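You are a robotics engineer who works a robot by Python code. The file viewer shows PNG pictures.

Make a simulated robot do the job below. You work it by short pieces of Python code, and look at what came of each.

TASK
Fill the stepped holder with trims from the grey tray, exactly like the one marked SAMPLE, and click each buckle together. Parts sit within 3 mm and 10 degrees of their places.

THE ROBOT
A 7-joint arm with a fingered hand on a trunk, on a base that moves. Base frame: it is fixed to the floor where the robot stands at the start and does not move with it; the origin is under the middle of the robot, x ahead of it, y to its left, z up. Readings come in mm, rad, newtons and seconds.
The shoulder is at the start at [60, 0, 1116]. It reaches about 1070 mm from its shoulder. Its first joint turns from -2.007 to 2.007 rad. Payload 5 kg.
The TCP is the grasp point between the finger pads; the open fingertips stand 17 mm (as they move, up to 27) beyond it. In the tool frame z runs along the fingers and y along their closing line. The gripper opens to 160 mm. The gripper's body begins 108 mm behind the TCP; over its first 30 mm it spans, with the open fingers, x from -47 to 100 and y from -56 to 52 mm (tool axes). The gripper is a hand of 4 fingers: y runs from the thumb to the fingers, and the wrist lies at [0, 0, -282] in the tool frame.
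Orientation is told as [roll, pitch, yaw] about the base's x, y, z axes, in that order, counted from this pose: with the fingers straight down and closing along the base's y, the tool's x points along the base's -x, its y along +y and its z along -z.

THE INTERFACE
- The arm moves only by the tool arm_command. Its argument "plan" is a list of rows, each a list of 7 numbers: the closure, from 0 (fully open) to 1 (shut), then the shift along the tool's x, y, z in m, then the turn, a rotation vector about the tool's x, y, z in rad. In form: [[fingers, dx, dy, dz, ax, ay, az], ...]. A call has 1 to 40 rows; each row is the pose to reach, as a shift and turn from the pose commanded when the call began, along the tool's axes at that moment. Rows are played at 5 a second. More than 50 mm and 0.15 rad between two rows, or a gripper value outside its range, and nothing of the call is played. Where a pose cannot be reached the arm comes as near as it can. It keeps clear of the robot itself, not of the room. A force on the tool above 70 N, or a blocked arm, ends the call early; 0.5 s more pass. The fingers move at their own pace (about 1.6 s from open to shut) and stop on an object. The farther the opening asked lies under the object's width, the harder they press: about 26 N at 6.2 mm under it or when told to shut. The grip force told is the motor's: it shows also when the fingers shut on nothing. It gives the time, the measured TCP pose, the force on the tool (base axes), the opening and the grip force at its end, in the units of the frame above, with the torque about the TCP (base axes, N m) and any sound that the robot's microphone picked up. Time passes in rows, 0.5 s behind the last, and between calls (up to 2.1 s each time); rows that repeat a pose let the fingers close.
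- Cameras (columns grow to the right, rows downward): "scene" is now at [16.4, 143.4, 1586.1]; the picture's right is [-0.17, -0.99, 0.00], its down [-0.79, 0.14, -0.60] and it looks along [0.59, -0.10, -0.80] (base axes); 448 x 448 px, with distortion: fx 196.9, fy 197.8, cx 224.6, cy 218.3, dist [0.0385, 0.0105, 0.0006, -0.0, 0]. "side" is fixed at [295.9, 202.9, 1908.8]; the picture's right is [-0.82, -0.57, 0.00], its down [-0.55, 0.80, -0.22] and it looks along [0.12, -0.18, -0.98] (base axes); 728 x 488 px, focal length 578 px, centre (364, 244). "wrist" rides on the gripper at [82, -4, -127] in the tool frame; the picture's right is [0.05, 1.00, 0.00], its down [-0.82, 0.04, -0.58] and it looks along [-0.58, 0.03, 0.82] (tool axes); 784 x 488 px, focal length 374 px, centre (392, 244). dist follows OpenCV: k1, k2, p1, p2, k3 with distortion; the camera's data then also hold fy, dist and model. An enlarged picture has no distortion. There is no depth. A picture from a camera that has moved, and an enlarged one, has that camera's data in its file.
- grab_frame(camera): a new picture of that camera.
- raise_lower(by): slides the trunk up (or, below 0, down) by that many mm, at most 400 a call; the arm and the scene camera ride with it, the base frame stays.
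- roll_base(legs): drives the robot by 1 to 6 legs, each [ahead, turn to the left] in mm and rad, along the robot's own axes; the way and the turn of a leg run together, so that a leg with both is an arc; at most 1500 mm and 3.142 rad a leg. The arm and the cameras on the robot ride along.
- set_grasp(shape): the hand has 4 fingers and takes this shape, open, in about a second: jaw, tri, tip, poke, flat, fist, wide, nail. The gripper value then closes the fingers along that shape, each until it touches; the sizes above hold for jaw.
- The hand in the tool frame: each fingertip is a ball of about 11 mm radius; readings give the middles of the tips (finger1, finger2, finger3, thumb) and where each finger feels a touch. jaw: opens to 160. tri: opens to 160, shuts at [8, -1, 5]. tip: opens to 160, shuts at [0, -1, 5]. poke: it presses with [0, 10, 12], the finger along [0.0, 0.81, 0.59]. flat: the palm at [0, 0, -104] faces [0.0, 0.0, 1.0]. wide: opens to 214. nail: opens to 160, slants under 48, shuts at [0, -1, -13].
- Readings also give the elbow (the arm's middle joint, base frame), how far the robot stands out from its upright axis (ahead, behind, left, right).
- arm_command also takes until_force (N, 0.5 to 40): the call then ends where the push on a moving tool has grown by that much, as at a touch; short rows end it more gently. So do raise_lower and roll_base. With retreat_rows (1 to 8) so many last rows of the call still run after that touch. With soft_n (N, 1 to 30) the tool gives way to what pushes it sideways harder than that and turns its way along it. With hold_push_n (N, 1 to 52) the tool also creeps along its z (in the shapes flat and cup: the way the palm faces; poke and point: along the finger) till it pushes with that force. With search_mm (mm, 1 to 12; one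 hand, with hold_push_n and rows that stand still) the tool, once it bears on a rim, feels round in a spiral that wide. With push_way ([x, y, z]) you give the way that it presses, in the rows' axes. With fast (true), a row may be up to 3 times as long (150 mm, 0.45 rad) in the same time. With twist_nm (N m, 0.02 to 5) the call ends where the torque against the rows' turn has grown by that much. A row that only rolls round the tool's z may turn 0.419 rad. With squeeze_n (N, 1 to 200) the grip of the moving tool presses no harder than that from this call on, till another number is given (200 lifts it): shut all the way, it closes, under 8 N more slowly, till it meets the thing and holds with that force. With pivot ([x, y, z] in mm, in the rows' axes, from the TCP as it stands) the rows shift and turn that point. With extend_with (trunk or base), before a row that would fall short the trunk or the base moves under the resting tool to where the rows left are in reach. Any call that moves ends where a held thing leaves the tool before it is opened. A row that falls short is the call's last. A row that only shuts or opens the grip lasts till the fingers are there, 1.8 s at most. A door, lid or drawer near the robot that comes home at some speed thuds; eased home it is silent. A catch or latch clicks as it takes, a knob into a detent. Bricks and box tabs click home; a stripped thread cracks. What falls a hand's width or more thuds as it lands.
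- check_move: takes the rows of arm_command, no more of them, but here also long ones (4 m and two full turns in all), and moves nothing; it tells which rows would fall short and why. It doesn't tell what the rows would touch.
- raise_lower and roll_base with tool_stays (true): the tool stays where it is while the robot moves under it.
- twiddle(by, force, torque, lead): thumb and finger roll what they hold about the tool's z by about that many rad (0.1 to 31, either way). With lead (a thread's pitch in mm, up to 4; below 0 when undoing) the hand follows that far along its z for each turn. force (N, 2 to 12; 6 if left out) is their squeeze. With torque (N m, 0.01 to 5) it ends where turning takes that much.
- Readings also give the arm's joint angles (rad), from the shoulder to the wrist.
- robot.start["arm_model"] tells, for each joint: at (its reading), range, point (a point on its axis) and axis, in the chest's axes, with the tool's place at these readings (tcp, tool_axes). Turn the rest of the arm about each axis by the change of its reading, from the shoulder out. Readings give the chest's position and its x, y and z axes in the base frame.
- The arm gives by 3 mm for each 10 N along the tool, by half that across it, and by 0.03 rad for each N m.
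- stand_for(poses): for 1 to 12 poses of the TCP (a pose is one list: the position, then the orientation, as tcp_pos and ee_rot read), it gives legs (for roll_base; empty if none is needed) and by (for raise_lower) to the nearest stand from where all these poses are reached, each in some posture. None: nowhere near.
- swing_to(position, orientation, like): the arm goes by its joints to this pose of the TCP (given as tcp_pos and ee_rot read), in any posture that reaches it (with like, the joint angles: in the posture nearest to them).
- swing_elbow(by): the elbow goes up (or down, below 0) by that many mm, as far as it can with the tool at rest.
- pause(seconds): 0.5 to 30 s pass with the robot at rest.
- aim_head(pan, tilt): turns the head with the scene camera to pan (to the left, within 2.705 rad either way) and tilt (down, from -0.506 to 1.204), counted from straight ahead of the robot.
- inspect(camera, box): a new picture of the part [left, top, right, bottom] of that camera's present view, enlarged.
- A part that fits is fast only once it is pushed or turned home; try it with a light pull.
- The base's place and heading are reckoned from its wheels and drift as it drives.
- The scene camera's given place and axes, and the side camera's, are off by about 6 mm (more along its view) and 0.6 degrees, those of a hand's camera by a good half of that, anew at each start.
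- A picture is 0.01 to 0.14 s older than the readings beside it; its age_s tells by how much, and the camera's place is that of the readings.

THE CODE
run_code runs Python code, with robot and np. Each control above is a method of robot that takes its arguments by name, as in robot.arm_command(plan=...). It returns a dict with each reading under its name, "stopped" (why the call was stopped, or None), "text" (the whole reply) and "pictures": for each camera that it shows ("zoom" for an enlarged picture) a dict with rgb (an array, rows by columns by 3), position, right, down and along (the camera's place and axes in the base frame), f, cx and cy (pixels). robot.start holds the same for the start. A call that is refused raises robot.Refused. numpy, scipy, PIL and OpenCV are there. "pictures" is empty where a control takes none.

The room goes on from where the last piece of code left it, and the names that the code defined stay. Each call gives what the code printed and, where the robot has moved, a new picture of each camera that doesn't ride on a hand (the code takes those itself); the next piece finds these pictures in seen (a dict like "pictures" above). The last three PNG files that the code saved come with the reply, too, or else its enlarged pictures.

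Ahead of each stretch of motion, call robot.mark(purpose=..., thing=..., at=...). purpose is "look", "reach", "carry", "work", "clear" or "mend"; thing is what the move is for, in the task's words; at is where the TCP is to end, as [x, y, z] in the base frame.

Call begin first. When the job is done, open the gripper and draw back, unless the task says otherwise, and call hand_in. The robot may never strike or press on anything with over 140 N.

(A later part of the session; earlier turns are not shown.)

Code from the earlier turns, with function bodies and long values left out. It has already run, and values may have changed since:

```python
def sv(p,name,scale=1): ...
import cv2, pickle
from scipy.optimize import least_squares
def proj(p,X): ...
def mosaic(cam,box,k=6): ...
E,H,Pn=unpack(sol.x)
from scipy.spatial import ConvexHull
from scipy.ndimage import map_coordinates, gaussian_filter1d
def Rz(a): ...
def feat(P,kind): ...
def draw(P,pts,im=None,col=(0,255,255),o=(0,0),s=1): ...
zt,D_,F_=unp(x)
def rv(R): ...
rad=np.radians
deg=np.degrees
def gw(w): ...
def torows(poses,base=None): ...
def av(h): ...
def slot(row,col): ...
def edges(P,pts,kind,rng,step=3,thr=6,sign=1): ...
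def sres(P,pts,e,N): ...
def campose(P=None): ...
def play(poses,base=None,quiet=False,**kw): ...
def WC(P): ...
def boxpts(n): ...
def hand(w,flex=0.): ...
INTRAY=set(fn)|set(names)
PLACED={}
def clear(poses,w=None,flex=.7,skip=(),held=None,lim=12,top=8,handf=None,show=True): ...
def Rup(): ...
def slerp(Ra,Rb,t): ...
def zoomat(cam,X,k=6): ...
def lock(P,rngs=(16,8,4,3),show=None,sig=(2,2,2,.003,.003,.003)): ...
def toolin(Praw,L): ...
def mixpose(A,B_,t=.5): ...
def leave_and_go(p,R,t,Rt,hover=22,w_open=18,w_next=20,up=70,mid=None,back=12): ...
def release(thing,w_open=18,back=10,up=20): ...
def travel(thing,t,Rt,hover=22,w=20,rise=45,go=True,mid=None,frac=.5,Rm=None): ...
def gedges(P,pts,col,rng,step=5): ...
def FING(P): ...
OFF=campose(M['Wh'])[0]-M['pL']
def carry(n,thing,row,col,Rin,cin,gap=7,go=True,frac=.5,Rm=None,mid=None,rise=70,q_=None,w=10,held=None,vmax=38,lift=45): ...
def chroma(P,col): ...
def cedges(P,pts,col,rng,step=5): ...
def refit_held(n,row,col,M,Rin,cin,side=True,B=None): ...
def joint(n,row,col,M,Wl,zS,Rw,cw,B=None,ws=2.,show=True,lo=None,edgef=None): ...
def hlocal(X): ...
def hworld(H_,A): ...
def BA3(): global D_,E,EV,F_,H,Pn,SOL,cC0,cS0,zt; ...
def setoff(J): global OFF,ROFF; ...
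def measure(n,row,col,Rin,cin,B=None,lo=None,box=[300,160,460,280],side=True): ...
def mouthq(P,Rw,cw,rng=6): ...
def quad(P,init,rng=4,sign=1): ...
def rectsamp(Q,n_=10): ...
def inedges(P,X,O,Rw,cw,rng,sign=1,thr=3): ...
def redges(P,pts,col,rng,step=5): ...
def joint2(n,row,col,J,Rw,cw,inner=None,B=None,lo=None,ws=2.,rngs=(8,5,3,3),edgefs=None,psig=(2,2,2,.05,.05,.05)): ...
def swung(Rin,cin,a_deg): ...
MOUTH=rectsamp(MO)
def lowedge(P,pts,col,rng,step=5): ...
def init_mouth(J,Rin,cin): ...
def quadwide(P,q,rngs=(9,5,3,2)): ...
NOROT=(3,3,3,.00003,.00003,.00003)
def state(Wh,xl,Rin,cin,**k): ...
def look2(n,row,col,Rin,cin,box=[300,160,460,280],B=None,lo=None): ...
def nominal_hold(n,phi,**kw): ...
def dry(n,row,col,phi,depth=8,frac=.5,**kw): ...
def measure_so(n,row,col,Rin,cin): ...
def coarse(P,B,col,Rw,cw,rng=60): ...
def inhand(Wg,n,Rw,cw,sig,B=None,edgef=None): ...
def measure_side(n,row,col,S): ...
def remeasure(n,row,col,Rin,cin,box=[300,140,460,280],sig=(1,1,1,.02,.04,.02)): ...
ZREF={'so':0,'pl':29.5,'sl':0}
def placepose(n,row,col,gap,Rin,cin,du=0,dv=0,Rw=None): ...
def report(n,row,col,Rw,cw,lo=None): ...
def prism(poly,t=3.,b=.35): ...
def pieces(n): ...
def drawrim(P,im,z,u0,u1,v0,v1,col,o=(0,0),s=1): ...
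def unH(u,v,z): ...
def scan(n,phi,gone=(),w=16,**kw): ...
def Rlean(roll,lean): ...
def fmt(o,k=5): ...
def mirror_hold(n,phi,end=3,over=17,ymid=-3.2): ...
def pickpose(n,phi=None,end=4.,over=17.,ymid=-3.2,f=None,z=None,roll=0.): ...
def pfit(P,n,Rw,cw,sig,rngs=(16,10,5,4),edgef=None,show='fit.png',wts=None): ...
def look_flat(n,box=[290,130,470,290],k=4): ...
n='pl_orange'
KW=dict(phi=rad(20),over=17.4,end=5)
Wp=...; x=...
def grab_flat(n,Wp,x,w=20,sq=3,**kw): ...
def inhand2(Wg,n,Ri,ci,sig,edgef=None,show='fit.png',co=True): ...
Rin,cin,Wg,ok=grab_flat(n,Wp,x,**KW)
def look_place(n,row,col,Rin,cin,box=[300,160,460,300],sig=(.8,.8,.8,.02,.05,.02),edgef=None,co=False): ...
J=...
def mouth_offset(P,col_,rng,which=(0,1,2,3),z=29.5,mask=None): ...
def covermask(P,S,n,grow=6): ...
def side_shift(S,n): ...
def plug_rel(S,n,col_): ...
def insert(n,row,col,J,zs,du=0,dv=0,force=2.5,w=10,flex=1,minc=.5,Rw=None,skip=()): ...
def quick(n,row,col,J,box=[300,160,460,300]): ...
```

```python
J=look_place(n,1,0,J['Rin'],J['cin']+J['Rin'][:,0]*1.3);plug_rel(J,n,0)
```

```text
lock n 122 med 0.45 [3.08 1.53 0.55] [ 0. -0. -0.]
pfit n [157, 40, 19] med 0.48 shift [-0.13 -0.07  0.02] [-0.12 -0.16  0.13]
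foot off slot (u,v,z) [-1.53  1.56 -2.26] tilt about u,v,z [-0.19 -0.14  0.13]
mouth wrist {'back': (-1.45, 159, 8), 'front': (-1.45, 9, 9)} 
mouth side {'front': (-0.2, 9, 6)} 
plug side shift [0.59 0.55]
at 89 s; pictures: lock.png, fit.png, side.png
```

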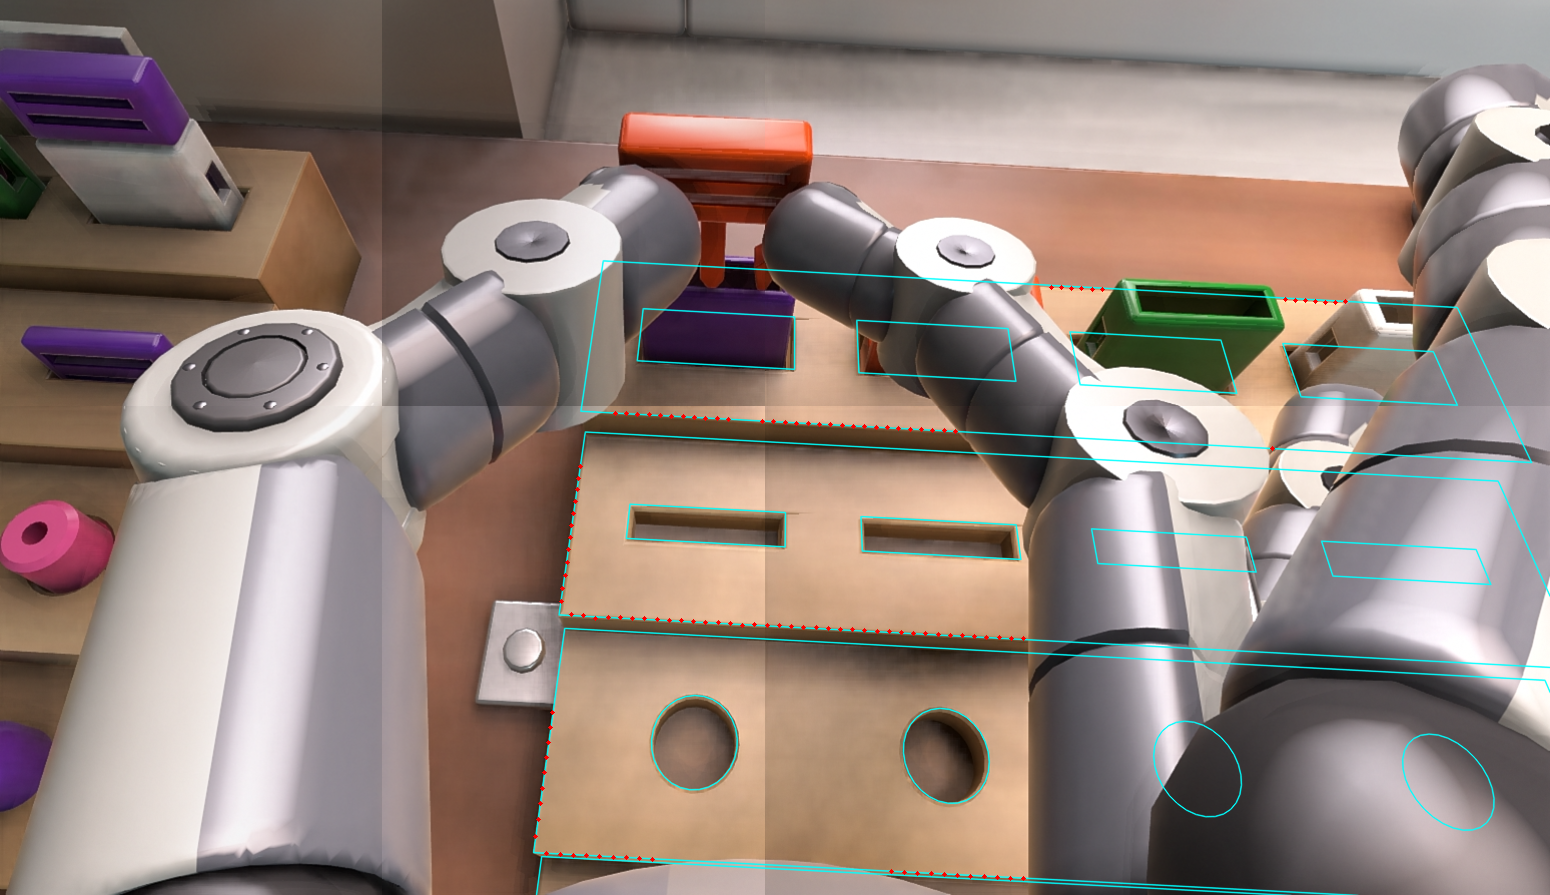

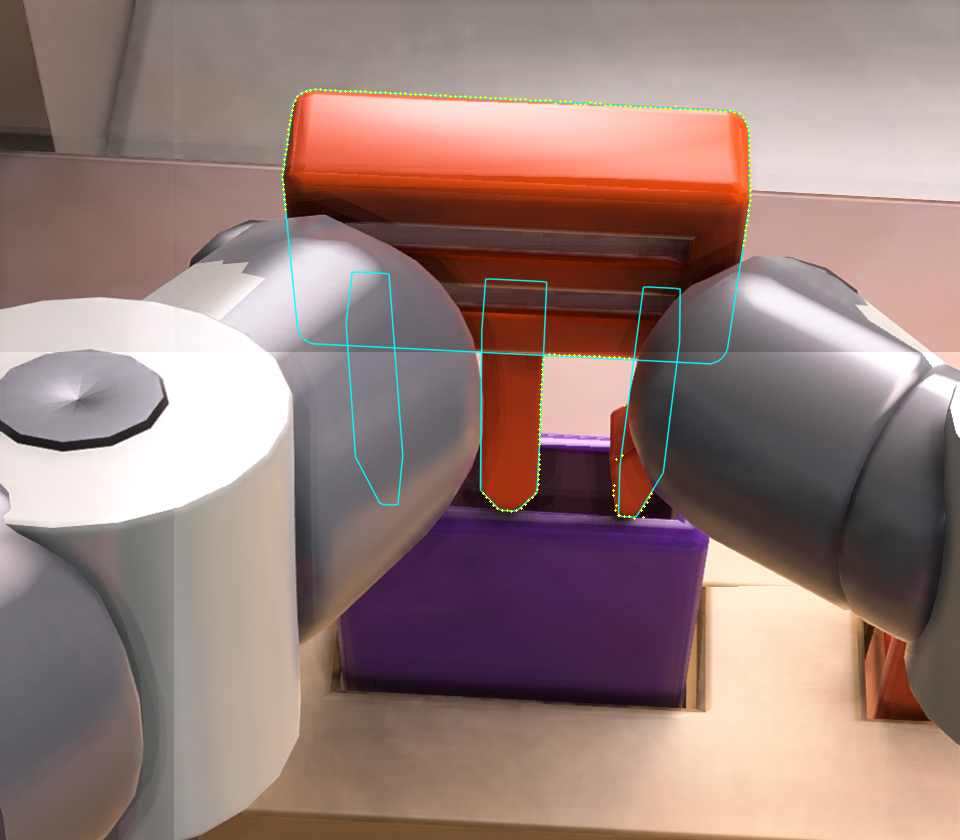

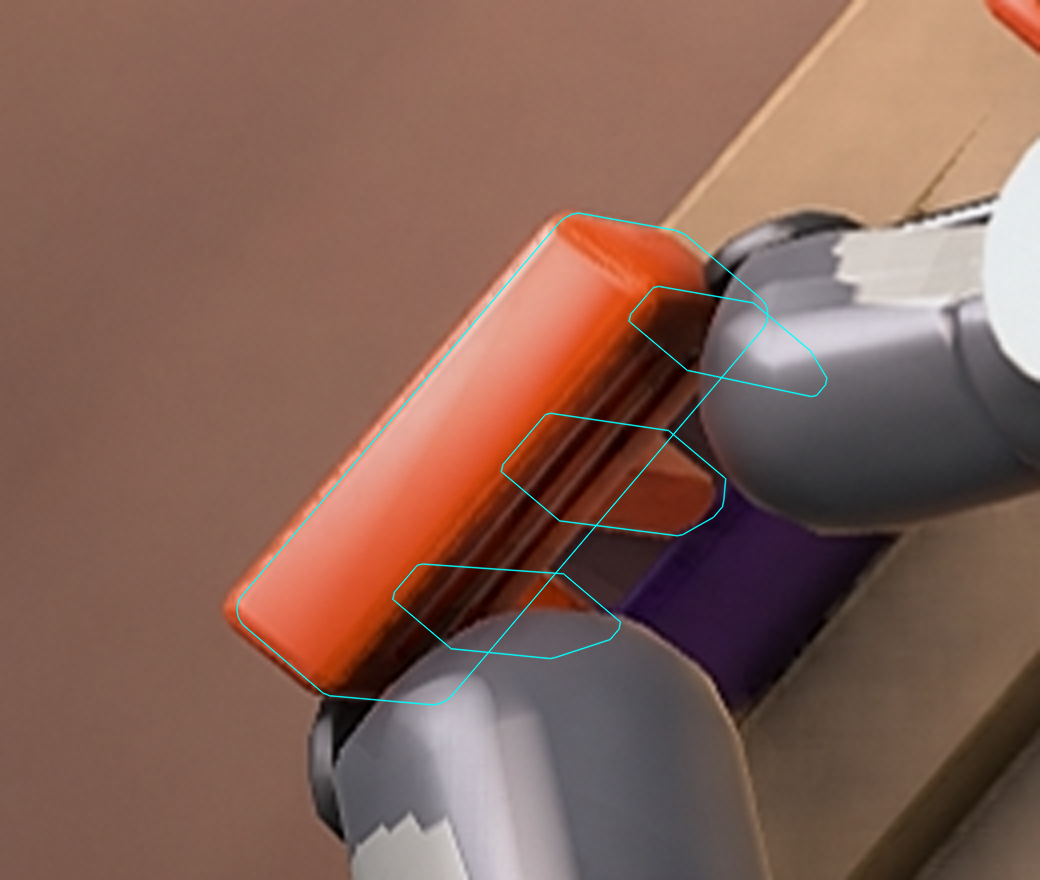

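```python
ZREF['pl']=27.6
robot.mark(purpose='mend',thing='orange buckle plug',at=list(map(float,J['pL']+OFF-[0,0,20])))
r=insert(n,1,0,J,(1.5,1.5,.5,-.7,-2,-3.5),du=-.25,dv=.2,force=2)
M=quick(n,1,0,J)
```

```text
clear: > 12
time_s: 90.2 | tcp_pos: [593.5, 358.0, 970.4] | ee_rot: [-0.018, 1.22, 3.084] | wrist_force: [0.5, 0.4, -0.8] | ft_torque: [0.04, 0.01, 0.0] | width: 9.6 | grip_force: 2.9 | fingertips: [[29.8, 110.3, -3.1], [0.6, 16.3, 6.6], [-29.6, 113.7, -4.2], [-0.1, -17.1, 3.9]] | touch: [-, [3.0, 14.0, 18.6], -, [3.0, -19.9, 19.1]] | joint angles: [-0.251, 0.824, 0.812, 2.093, 1.491, -1.726, 1.438] | joints allow a turn about the tool's z of: [1.571, -4.363]
   rows 6 miss [2.03 2.16 1.42] [-0.22 -0.1   0.2 ] stopped None
lock n 111 med 0.48 [ 3.    0.98 -0.89] [ 0. -0. -0.]
foot off slot (u,v,z) [ 0.17 -1.25 -2.02] tilt about u,v,z [-0.1  -0.06 -0.04]
at 90 s; pictures: scene, side, a.png
```

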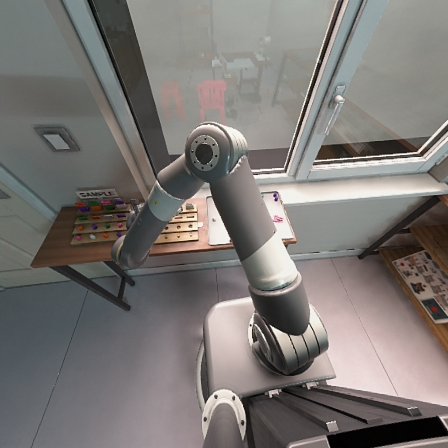

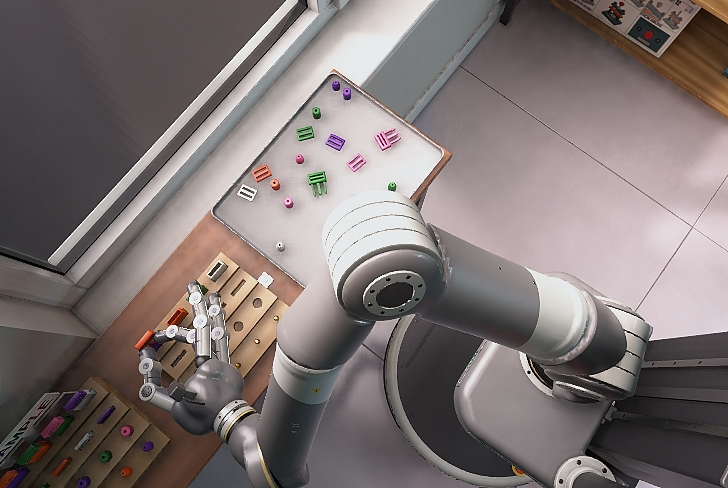

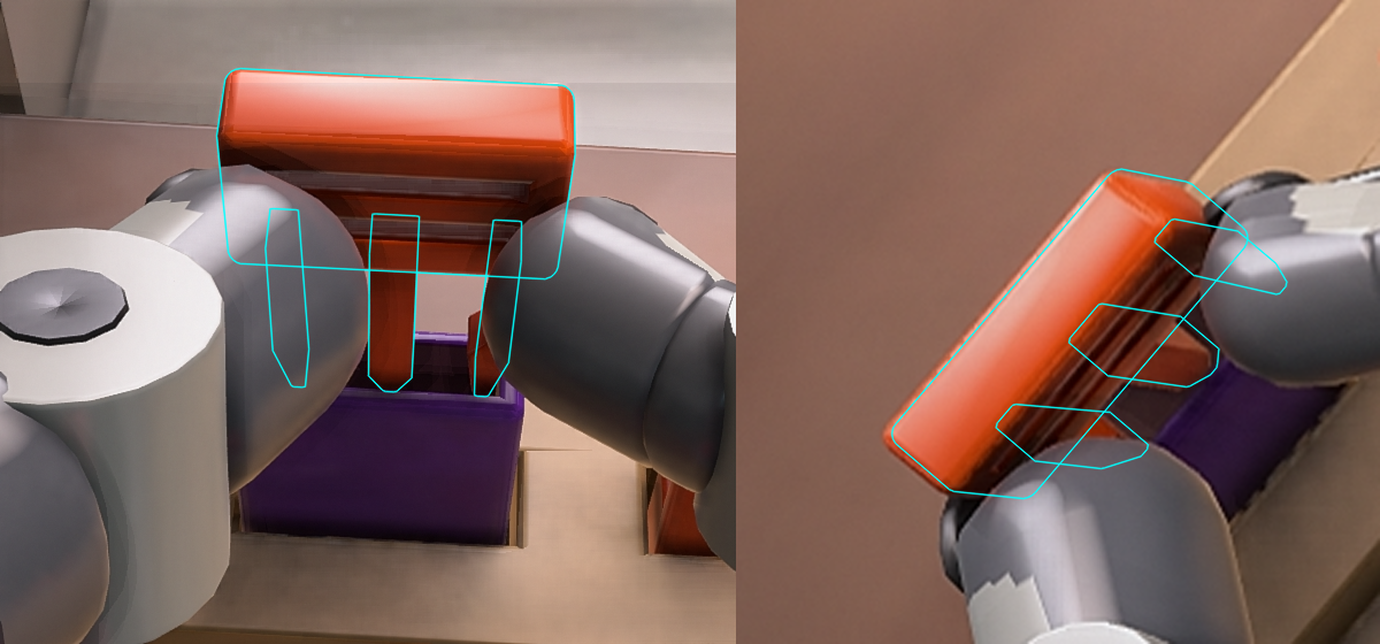

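```python
robot.mark(purpose='carry',thing='orange buckle plug',at=list(map(float,M['pL']+OFF-[0,0,20])))
r=insert(n,1,0,M,(-4,-7,-10.5,-14,-17,-19.5,-21.5),du=.1,dv=-.6,force=2.2,skip=('so_purple',))
M=quick(n,1,0,J)
```

```text
clear: idle-/step1 9.1@6, finger/so_orange 10.5@6
time_s: 92.0 | tcp_pos: [594.6, 358.8, 951.4] | ee_rot: [-0.044, 1.219, 3.055] | wrist_force: [-0.3, 0.0, -0.6] | ft_torque: [0.02, 0.03, 0.02] | width: 9.6 | grip_force: 2.5 | fingertips: [[29.8, 110.3, -3.1], [0.6, 16.3, 6.6], [-29.6, 113.7, -4.2], [-0.1, -17.1, 3.9]] | touch: [-, [3.0, 13.8, 17.6], -, [2.2, -20.1, 19.3]] | joint angles: [-0.274, 0.864, 0.778, 2.082, 1.468, -1.742, 1.484] | joints allow a turn about the tool's z of: [1.571, -4.363]
   rows 7 miss [2.83 3.78 0.42] [ 0.3  -0.08 -0.07] stopped None
lock n 87 med 0.18 [ 3.33  0.96 -1.26] [ 0.  0. -0.]
foot off slot (u,v,z) [  0.59   0.6  -20.97] tilt about u,v,z [ 0.28 -0.13  0.07]
at 92 s; pictures: scene, side, a.png
```

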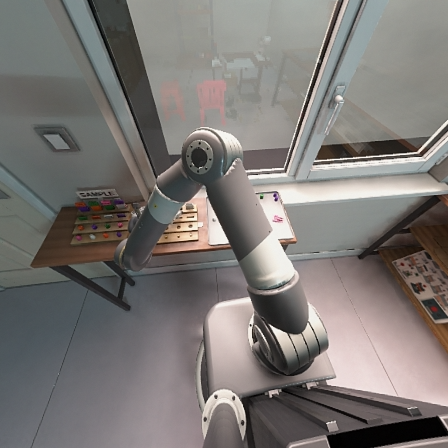

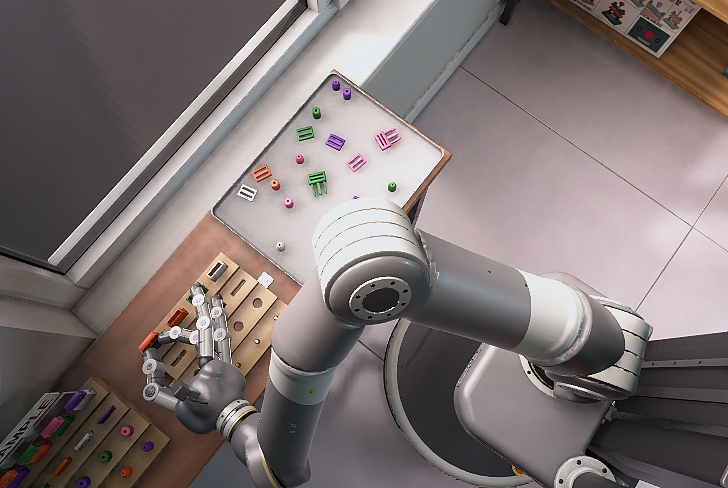

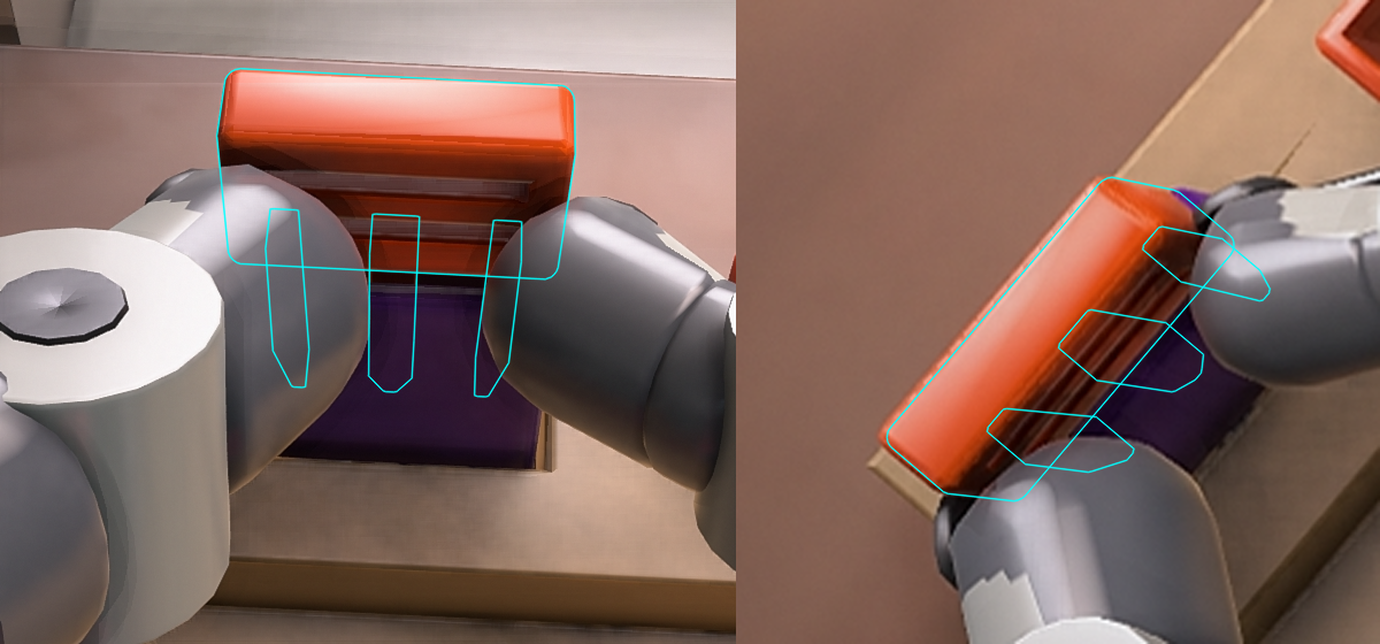

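```python
def press_plug(thing,col,S,force=22,extra=7):
    pL,RL=S['pL'],S['RL'];u=av(H['yaw']);top=slot(1,col)+[0,0,ZREF['pl']+19.8]
    corner=np.array([-7.5,-2.7,18.8]);q=top-RL@corner;g0,g1=gw(17),gw(2)
    robot.mark(purpose='work',thing=thing,at=list(map(float,q+OFF)))
    hi=q+[0,0,8];a=pL.copy();a[2]=hi[2]
    ps=[(pL,RL,g0),(pL+(a-pL)*.3-u*1.,RL,g0),(pL+(a-pL)*.8-u*1.,RL,g0),(a+(hi-a)*.3+[0,0,1],RL,gw(12)),(hi+[0,0,.5],RL,g1),(q+[0,0,6],RL,g1)]
    play(ps,(pL,RL),quiet=True)
    base=(q+[0,0,6],RL)
    return play([(q+[0,0,z],RL,g1) for z in np.arange(4,-extra-.1,-1.5)],base,until_force=force)
setoff(M)
r=press_plug('orange and purple buckle',0,M)
Wl=mosaic('wrist',[260,170,540,350],k=4);sv(Wl,'a.png')
```

```text
OFF [ 1.58  3.28 -0.58] [ 0.  0. -0.]
   rows 6 miss [1.3  3.49 0.13] [ 0.03  0.07 -0.02] stopped None
time_s: 96.1 | tcp_pos: [599.0, 359.6, 969.4] | ee_rot: [-0.067, 1.236, 3.036] | wrist_force: [0.6, -0.9, 15.3] | ft_torque: [0.17, -0.29, 0.01] | width: 0.0 | grip_force: 3.2 | fingertips: [[29.4, 109.5, -3.5], [0.1, 7.9, 6.8], [-29.8, 110.5, -3.6], [-0.4, -11.9, 3.7]] | touch: [-, -, -, [-5.9, -10.2, 16.1]] | joint angles: [-0.255, 0.841, 0.796, 2.08, 1.463, -1.733, 1.463] | joints allow a turn about the tool's z of: [1.571, -4.363] | heard: snap
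   rows 8 miss [-0.1   4.09  7.63] [ 0.38 -0.94  0.02] stopped None
at 96 s; pictures: scene, side, a.png
```

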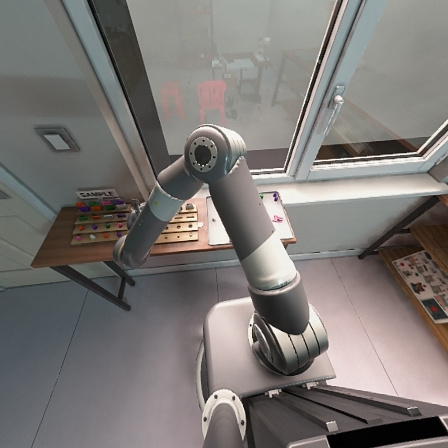

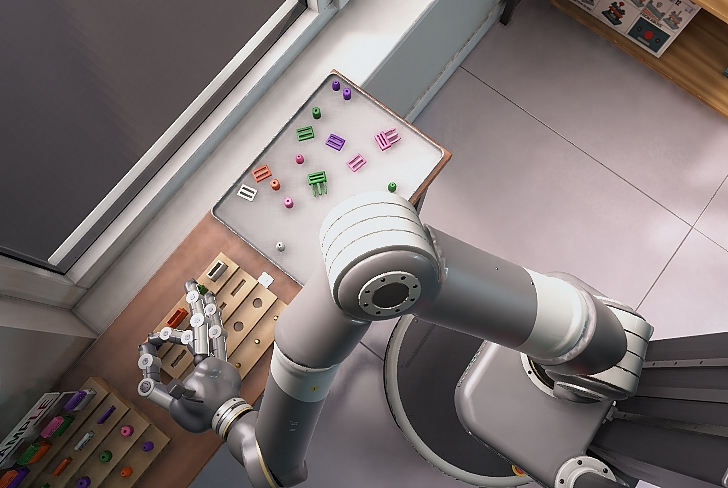

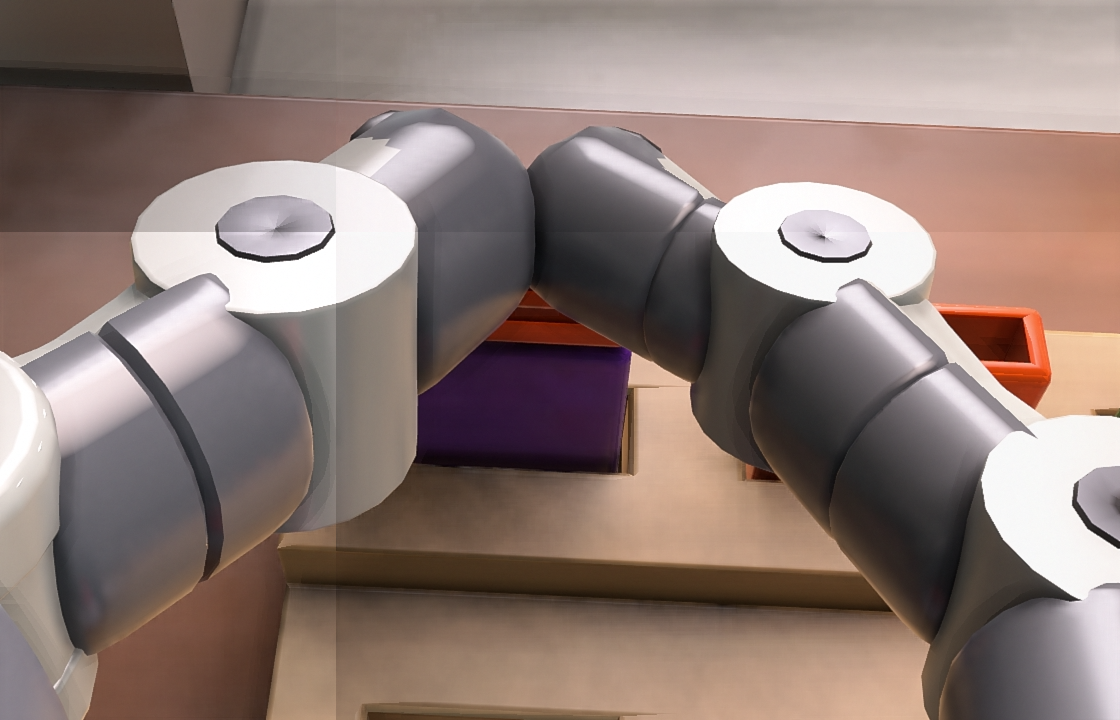

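```python
def liftoff(thing,up=30,back=8):
    p,R=campose();u=av(H['yaw']);robot.mark(purpose='clear',thing=thing,at=list(map(float,p+[0,0,up-6]-u*back)))
    return play([(p+[0,0,8],R,gw(2)),(p+[0,0,18]-u*back*.3,R,gw(10)),(p+[0,0,up]-u*back,R,gw(20))],(p,R),quiet=True)
PLACED['pl_orange']=(1,0)
liftoff('orange and purple buckle')
Wl=mosaic('wrist',[260,220,560,400],k=4);sv(Wl,'b.png')
n='pl_green';KW=dict(phi=rad(20),over=17.4,end=5)
t,Rt=pickpose(n,**KW);dry(n,1,1,depth=22,**KW)
r=travel('green buckle plug',t,Rt)
if r: Wp,x=look_flat(n)
```

```text
rows 3 miss [ 1.84  0.45 -6.03] [-0.42  1.02  0.07] stopped None
pl_green 20 every row is in reach
  clear: idle+/pl_pink 6.7@0, nails/trayfloor 6.9@0, idle+/trayfloor 9.3@0, nails/table 10.7@0
  clear: nails/so_orange 1.3@0, thumb/so_orange 5.2@0, finger/so_orange 5.7@0, thumb/pl_orange 11.3@0
  clear: > 12
   16 every row is in reach
time_s: 100.9 | tcp_pos: [573.9, -47.6, 915.7] | ee_rot: [-0.003, -0.351, 2.405] | wrist_force: [0.4, 0.6, 0.2] | ft_torque: [0.02, 0.01, -0.03] | width: 20.0 | grip_force: 0.0 | fingertips: [[29.8, 124.6, -15.3], [-0.4, 20.8, 6.2], [-29.6, 125.4, -15.3], [-0.1, -21.5, 4.2]] | joint angles: [0.981, 1.201, 1.358, 1.602, 2.829, -1.772, 0.204] | joints allow a turn about the tool's z of: [2.793, -4.014]
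   rows 16 miss [-1.95  2.02  1.85] [ 0.19 -0.03 -0.16] stopped None
pfit n [150, 48, 26, 35] med 0.46 shift [-2.44  0.18 -3.  ] [ 0.   -0.02 -0.03]
  from map [-2.38  2.19] -0.03 z -3.0
at 101 s; pictures: scene, side, b.png, a.png
```

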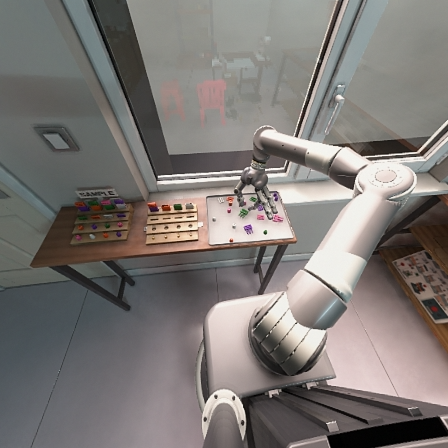

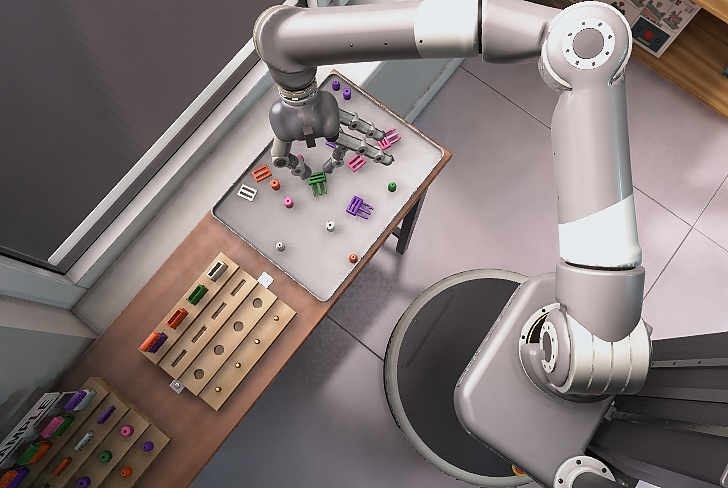

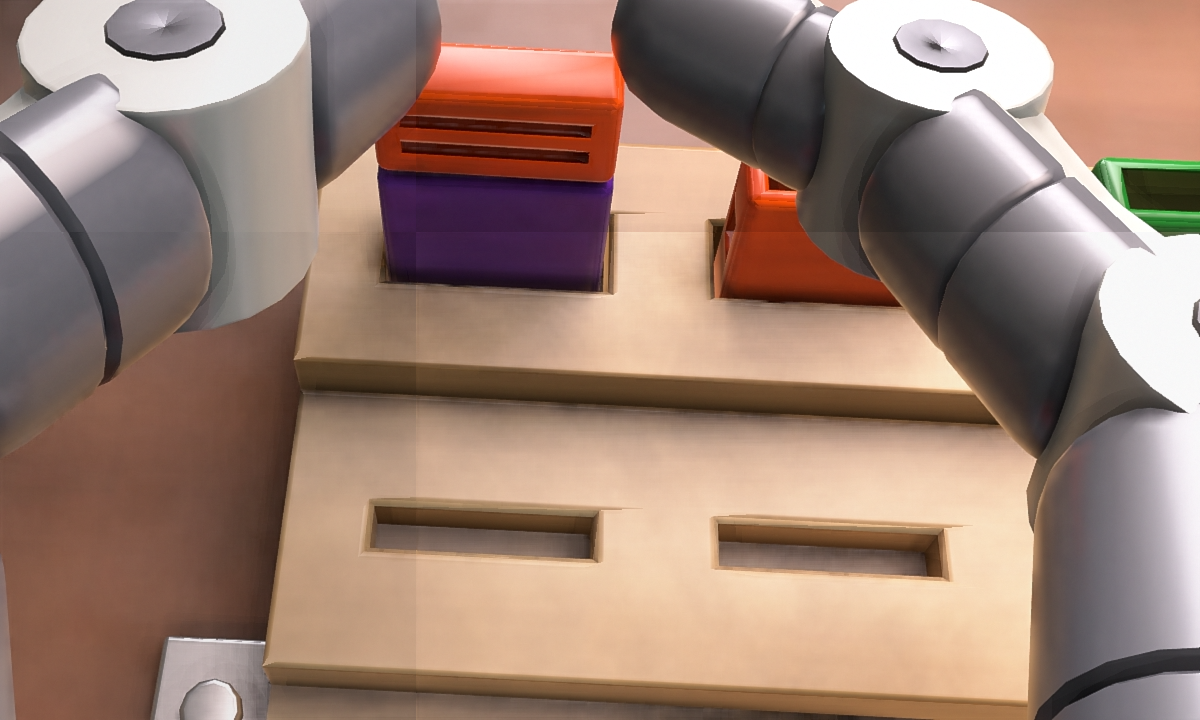

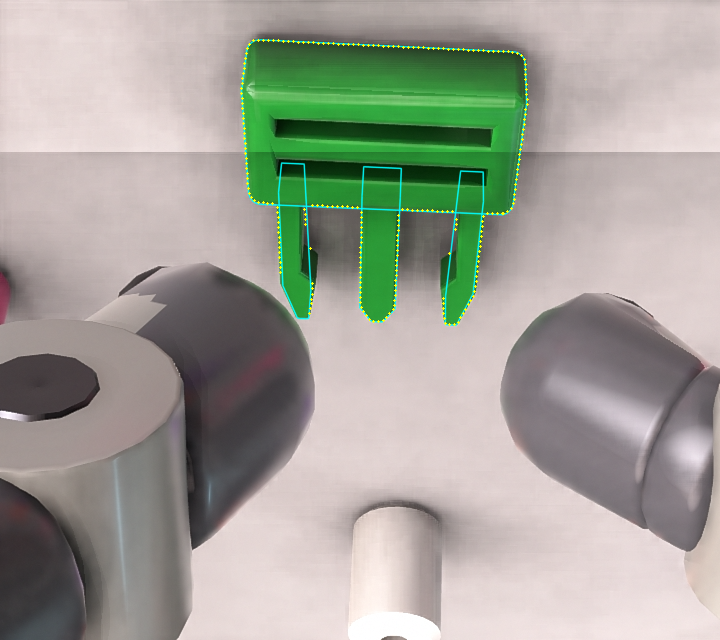

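```python
import inspect as _ins
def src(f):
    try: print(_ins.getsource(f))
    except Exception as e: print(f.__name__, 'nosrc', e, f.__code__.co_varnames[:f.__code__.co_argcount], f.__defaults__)
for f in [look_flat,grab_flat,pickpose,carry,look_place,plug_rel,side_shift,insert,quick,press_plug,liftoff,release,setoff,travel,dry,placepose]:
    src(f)
print(n,KW,Wp,x,F_[n],OFF)
```

```text
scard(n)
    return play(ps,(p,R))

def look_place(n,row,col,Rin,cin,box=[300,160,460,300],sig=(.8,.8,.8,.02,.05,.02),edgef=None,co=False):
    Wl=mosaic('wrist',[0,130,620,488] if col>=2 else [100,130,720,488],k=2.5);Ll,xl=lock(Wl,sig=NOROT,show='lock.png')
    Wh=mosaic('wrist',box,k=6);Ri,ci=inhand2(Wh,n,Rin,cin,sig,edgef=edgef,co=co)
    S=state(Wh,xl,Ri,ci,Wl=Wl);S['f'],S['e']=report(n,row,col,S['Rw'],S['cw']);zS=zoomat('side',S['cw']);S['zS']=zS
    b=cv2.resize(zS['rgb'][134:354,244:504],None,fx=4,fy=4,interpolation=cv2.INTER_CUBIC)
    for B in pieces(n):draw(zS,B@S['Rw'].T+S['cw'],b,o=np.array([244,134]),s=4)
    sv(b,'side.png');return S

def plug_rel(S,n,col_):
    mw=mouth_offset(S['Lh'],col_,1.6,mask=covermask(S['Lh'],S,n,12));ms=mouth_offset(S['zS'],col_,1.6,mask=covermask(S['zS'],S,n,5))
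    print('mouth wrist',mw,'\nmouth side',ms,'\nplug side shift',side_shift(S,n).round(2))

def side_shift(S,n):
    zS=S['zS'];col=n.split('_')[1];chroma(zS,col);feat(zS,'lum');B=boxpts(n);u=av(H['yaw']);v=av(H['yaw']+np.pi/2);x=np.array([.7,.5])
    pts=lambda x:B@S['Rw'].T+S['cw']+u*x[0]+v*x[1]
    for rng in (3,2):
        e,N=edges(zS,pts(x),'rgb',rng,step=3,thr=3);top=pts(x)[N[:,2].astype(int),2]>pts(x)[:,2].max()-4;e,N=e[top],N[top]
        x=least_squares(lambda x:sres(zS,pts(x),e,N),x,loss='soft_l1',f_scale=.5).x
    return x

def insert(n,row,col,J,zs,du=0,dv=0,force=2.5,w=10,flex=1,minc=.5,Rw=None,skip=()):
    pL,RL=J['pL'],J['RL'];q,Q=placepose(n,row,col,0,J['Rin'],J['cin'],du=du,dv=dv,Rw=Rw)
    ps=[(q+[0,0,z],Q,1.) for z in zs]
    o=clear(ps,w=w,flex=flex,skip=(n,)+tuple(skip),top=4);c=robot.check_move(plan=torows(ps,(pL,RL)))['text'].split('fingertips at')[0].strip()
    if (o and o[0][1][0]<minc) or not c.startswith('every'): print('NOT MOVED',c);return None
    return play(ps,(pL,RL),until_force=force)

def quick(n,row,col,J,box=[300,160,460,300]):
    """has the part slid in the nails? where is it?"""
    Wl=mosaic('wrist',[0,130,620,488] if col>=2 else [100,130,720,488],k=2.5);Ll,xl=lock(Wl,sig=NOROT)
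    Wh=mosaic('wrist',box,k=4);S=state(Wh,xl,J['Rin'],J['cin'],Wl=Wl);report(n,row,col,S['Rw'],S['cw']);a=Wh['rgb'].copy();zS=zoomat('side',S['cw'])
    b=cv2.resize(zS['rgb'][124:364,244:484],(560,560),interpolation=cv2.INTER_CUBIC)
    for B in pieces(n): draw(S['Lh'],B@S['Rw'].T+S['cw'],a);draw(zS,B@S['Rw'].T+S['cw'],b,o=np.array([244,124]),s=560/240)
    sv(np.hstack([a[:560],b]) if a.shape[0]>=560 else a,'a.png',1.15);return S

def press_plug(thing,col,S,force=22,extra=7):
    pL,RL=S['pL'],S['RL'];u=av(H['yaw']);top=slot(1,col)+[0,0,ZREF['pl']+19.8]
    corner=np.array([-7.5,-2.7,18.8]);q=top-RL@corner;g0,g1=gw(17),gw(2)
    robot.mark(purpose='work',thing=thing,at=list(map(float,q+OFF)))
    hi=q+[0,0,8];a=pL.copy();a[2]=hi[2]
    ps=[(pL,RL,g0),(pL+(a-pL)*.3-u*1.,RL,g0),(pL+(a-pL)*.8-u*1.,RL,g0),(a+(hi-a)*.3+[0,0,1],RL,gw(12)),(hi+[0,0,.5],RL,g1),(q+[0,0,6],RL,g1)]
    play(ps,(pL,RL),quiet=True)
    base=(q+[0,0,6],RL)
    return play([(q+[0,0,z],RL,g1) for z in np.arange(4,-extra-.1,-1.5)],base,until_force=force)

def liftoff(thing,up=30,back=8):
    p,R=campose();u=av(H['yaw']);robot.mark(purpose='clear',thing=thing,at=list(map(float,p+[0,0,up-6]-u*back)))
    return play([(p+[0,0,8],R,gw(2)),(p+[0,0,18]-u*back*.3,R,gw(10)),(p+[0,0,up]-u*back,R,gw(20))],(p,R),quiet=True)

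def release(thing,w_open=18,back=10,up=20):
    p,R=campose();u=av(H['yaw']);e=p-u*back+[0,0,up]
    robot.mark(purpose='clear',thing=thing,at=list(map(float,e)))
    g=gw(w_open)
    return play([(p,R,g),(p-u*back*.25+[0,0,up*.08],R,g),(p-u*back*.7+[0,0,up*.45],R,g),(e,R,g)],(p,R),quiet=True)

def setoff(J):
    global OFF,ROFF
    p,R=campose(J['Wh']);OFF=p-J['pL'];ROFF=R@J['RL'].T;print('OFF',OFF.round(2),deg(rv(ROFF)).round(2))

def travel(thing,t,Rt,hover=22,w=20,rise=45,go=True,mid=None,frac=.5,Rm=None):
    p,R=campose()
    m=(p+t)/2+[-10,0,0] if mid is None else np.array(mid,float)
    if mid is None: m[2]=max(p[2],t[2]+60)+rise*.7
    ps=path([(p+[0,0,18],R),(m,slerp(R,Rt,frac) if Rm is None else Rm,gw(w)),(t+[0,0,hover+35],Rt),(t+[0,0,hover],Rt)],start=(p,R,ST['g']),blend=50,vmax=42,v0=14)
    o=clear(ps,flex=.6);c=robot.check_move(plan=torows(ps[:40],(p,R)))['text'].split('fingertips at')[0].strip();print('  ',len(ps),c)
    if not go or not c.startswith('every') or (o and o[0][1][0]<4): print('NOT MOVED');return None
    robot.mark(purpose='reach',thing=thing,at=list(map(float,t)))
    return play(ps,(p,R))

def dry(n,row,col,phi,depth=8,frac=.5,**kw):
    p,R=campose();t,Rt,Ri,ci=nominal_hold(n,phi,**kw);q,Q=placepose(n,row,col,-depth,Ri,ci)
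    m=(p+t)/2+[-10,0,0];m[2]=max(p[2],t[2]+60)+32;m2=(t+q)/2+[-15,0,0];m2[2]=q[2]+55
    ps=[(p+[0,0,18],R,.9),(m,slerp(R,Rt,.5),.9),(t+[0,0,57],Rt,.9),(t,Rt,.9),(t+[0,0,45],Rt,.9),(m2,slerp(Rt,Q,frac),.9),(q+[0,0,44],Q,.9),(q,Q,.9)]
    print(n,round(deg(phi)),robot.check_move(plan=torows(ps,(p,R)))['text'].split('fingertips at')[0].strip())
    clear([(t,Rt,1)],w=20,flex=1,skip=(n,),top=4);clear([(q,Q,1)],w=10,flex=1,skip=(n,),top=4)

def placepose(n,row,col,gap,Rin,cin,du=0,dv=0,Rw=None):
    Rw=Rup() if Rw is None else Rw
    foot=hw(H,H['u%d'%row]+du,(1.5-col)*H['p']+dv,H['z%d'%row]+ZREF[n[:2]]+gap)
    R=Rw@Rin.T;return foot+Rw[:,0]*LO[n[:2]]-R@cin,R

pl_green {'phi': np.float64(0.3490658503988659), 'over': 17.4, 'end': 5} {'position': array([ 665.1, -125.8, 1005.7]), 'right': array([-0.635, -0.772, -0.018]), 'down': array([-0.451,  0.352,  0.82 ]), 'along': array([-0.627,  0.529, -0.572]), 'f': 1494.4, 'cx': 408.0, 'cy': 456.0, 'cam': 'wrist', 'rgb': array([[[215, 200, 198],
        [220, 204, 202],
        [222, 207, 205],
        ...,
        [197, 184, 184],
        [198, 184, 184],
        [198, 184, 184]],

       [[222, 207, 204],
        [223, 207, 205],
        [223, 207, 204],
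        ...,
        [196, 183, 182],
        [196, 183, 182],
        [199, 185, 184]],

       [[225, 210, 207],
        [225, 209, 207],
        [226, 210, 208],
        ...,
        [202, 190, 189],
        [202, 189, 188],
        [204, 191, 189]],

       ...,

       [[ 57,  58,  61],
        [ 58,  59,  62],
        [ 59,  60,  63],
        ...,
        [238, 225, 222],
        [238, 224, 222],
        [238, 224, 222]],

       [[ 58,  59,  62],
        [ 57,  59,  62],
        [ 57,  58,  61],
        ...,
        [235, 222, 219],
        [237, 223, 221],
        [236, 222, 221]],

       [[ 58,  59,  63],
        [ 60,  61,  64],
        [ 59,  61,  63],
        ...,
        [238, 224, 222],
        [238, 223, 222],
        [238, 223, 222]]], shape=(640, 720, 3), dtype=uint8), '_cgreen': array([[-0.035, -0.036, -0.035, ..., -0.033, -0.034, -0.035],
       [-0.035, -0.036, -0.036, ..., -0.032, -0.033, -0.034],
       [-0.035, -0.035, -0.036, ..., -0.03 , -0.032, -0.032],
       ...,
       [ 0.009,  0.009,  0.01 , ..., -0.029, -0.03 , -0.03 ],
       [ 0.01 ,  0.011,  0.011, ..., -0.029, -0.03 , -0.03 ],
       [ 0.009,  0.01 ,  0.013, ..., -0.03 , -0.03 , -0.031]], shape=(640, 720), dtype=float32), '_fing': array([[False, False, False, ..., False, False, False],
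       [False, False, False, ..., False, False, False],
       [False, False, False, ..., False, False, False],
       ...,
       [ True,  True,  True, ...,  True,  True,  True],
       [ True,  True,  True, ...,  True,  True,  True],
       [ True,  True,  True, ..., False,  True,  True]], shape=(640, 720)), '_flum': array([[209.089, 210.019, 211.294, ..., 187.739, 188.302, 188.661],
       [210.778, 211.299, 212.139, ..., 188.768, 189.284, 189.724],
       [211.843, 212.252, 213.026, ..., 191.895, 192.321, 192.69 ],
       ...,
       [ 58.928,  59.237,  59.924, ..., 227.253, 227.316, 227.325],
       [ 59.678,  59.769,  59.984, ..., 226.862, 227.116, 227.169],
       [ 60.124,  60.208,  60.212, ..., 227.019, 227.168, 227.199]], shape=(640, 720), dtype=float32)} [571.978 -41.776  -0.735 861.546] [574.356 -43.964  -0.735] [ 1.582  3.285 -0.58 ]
at 101 s; pictures: none, as the robot has not moved
```

```python
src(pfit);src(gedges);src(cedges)
Wp2,x2=look_flat(n,k=6)
print(x2)
```

```text
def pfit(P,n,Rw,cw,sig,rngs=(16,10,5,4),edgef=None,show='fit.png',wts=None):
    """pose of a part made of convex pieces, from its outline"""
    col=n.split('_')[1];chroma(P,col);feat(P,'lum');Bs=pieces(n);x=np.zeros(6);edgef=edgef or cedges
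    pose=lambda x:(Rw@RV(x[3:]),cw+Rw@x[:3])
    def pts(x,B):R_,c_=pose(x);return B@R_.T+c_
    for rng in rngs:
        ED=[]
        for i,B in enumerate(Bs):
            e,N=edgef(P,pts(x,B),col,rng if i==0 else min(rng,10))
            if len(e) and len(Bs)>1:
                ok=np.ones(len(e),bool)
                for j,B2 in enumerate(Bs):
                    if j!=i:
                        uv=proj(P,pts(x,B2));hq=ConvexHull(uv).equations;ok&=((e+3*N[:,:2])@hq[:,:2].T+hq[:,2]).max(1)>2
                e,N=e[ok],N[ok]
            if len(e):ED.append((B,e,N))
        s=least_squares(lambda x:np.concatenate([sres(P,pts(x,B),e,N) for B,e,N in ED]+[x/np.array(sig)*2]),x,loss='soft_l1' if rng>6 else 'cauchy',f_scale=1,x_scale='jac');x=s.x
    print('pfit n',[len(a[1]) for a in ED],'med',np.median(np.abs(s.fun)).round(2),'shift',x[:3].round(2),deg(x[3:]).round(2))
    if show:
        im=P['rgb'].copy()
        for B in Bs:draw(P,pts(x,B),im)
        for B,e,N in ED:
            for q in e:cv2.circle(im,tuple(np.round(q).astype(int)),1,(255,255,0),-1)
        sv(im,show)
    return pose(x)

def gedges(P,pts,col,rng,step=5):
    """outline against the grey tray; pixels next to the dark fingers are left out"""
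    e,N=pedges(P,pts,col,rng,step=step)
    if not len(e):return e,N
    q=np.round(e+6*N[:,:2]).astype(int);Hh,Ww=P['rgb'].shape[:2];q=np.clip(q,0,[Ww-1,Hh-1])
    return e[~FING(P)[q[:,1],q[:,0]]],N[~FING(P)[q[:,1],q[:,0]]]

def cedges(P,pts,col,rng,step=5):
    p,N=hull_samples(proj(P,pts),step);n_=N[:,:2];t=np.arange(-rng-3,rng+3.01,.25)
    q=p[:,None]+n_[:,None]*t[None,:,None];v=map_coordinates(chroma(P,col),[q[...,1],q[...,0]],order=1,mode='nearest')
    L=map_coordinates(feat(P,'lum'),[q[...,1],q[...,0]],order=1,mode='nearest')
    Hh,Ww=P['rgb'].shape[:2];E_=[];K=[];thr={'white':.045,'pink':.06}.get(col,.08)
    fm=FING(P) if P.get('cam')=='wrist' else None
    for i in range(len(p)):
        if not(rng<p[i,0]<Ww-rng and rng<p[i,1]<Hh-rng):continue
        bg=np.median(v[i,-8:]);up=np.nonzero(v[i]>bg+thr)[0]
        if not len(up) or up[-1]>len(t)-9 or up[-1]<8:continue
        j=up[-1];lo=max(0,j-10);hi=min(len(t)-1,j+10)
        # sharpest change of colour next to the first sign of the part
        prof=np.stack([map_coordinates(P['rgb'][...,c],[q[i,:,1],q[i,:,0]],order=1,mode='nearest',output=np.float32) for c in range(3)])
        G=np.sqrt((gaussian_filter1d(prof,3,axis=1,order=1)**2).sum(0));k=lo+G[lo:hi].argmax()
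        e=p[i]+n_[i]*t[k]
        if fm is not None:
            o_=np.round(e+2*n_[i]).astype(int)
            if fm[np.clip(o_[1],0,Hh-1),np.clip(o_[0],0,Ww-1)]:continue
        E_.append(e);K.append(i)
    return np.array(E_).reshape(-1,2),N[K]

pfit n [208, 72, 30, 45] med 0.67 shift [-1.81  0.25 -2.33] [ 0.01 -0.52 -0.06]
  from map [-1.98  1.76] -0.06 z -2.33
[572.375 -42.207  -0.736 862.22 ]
at 101 s; pictures: a.png
```

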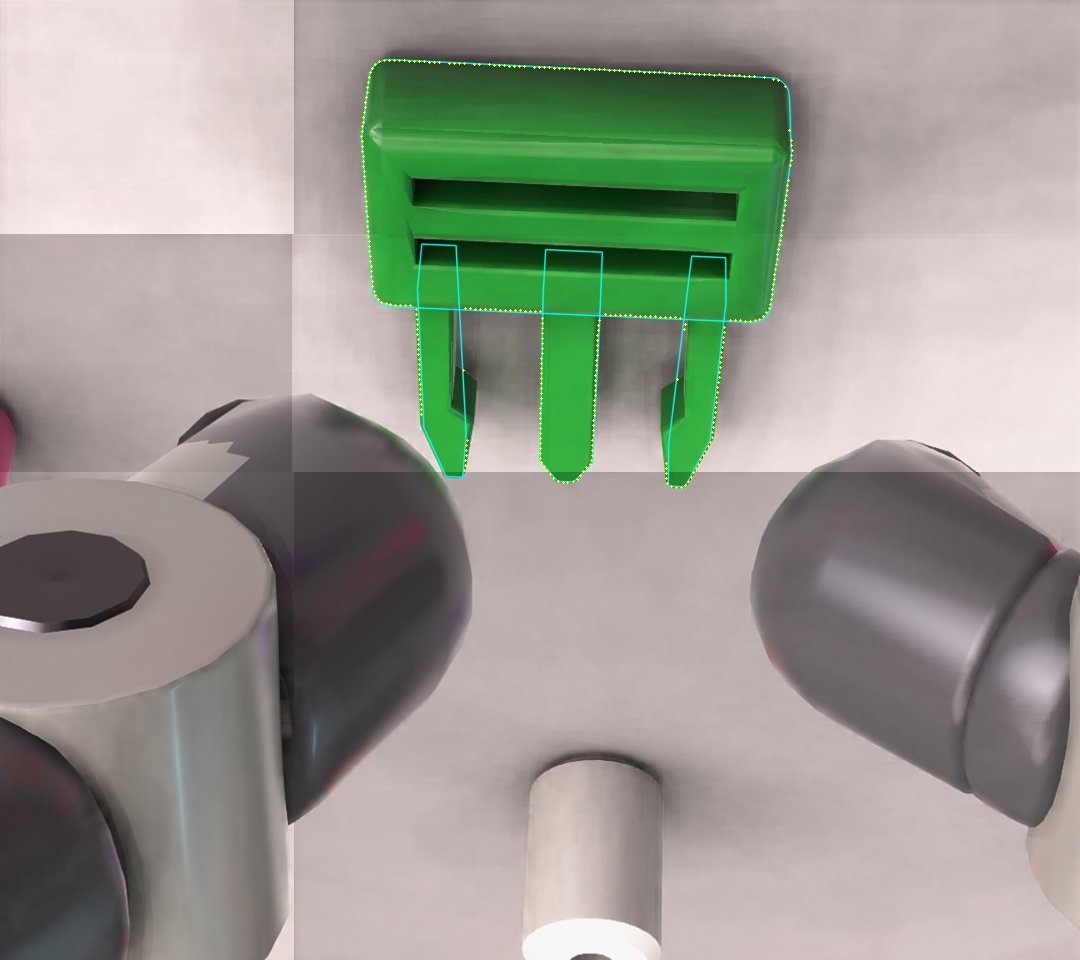

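```python
Wf=mosaic('wrist',[0,0,784,488],k=2);im=Wf['rgb'].copy();P=WC(Wf)
for m in F_:
    if m in INTRAY:
        d=D_[m[:2]];Rw,cw=Rz(F_[m][2]),np.r_[F_[m][:2],zt+d[2]]
        if (cw-P['position'])@P['along']>30:
            for B in pieces(m): draw(P,B@Rw.T+cw,im)
            print(m,proj(P,cw)[0].round()/2)
for m in Pn:
    uv=proj(P,Pn[m])[0]
    if (np.array(Pn[m])-P['position'])@P['along']>30: cv2.circle(im,tuple(np.round(uv).astype(int)),3,(255,0,0),-1);print(m,uv.round()/2,np.round(Pn[m],1))
sv(im,'a.png')
```

```text
pl_green [386.  161.5]
pl_purple [472.5 246.5]
pl_pink [739.   92.5]
sl_white [107.5 141. ]
sl_orange [144.5  83.5]
sl_green [384. -97.]
sl_purple [532.5  27. ]
sl_pink [559. 143.]
bar_purple [1134.  -587.5] [ 624.  -215.1  887.9]
bar_green [ 551. -283.] [ 649.6 -149.   887.9]
cord_pink [322.5  94.5] [623.3 -56.1 883.9]
bar_orange [210.  177.5] [628.9  12.1 887.9]
bar_pink [269.  232.5] [587.8  26.3 887.9]
bar_white [388.5 291.5] [497.4  19.  887.9]
cord_white [250.5 290.5] [551.9 101.3 883.9]
cord_orange [418.5 326. ] [429.3  44.1 883.9]
cord_green [613. 254.] [ 447.5 -109.6  883.9]
at 101 s; pictures: a.png
```

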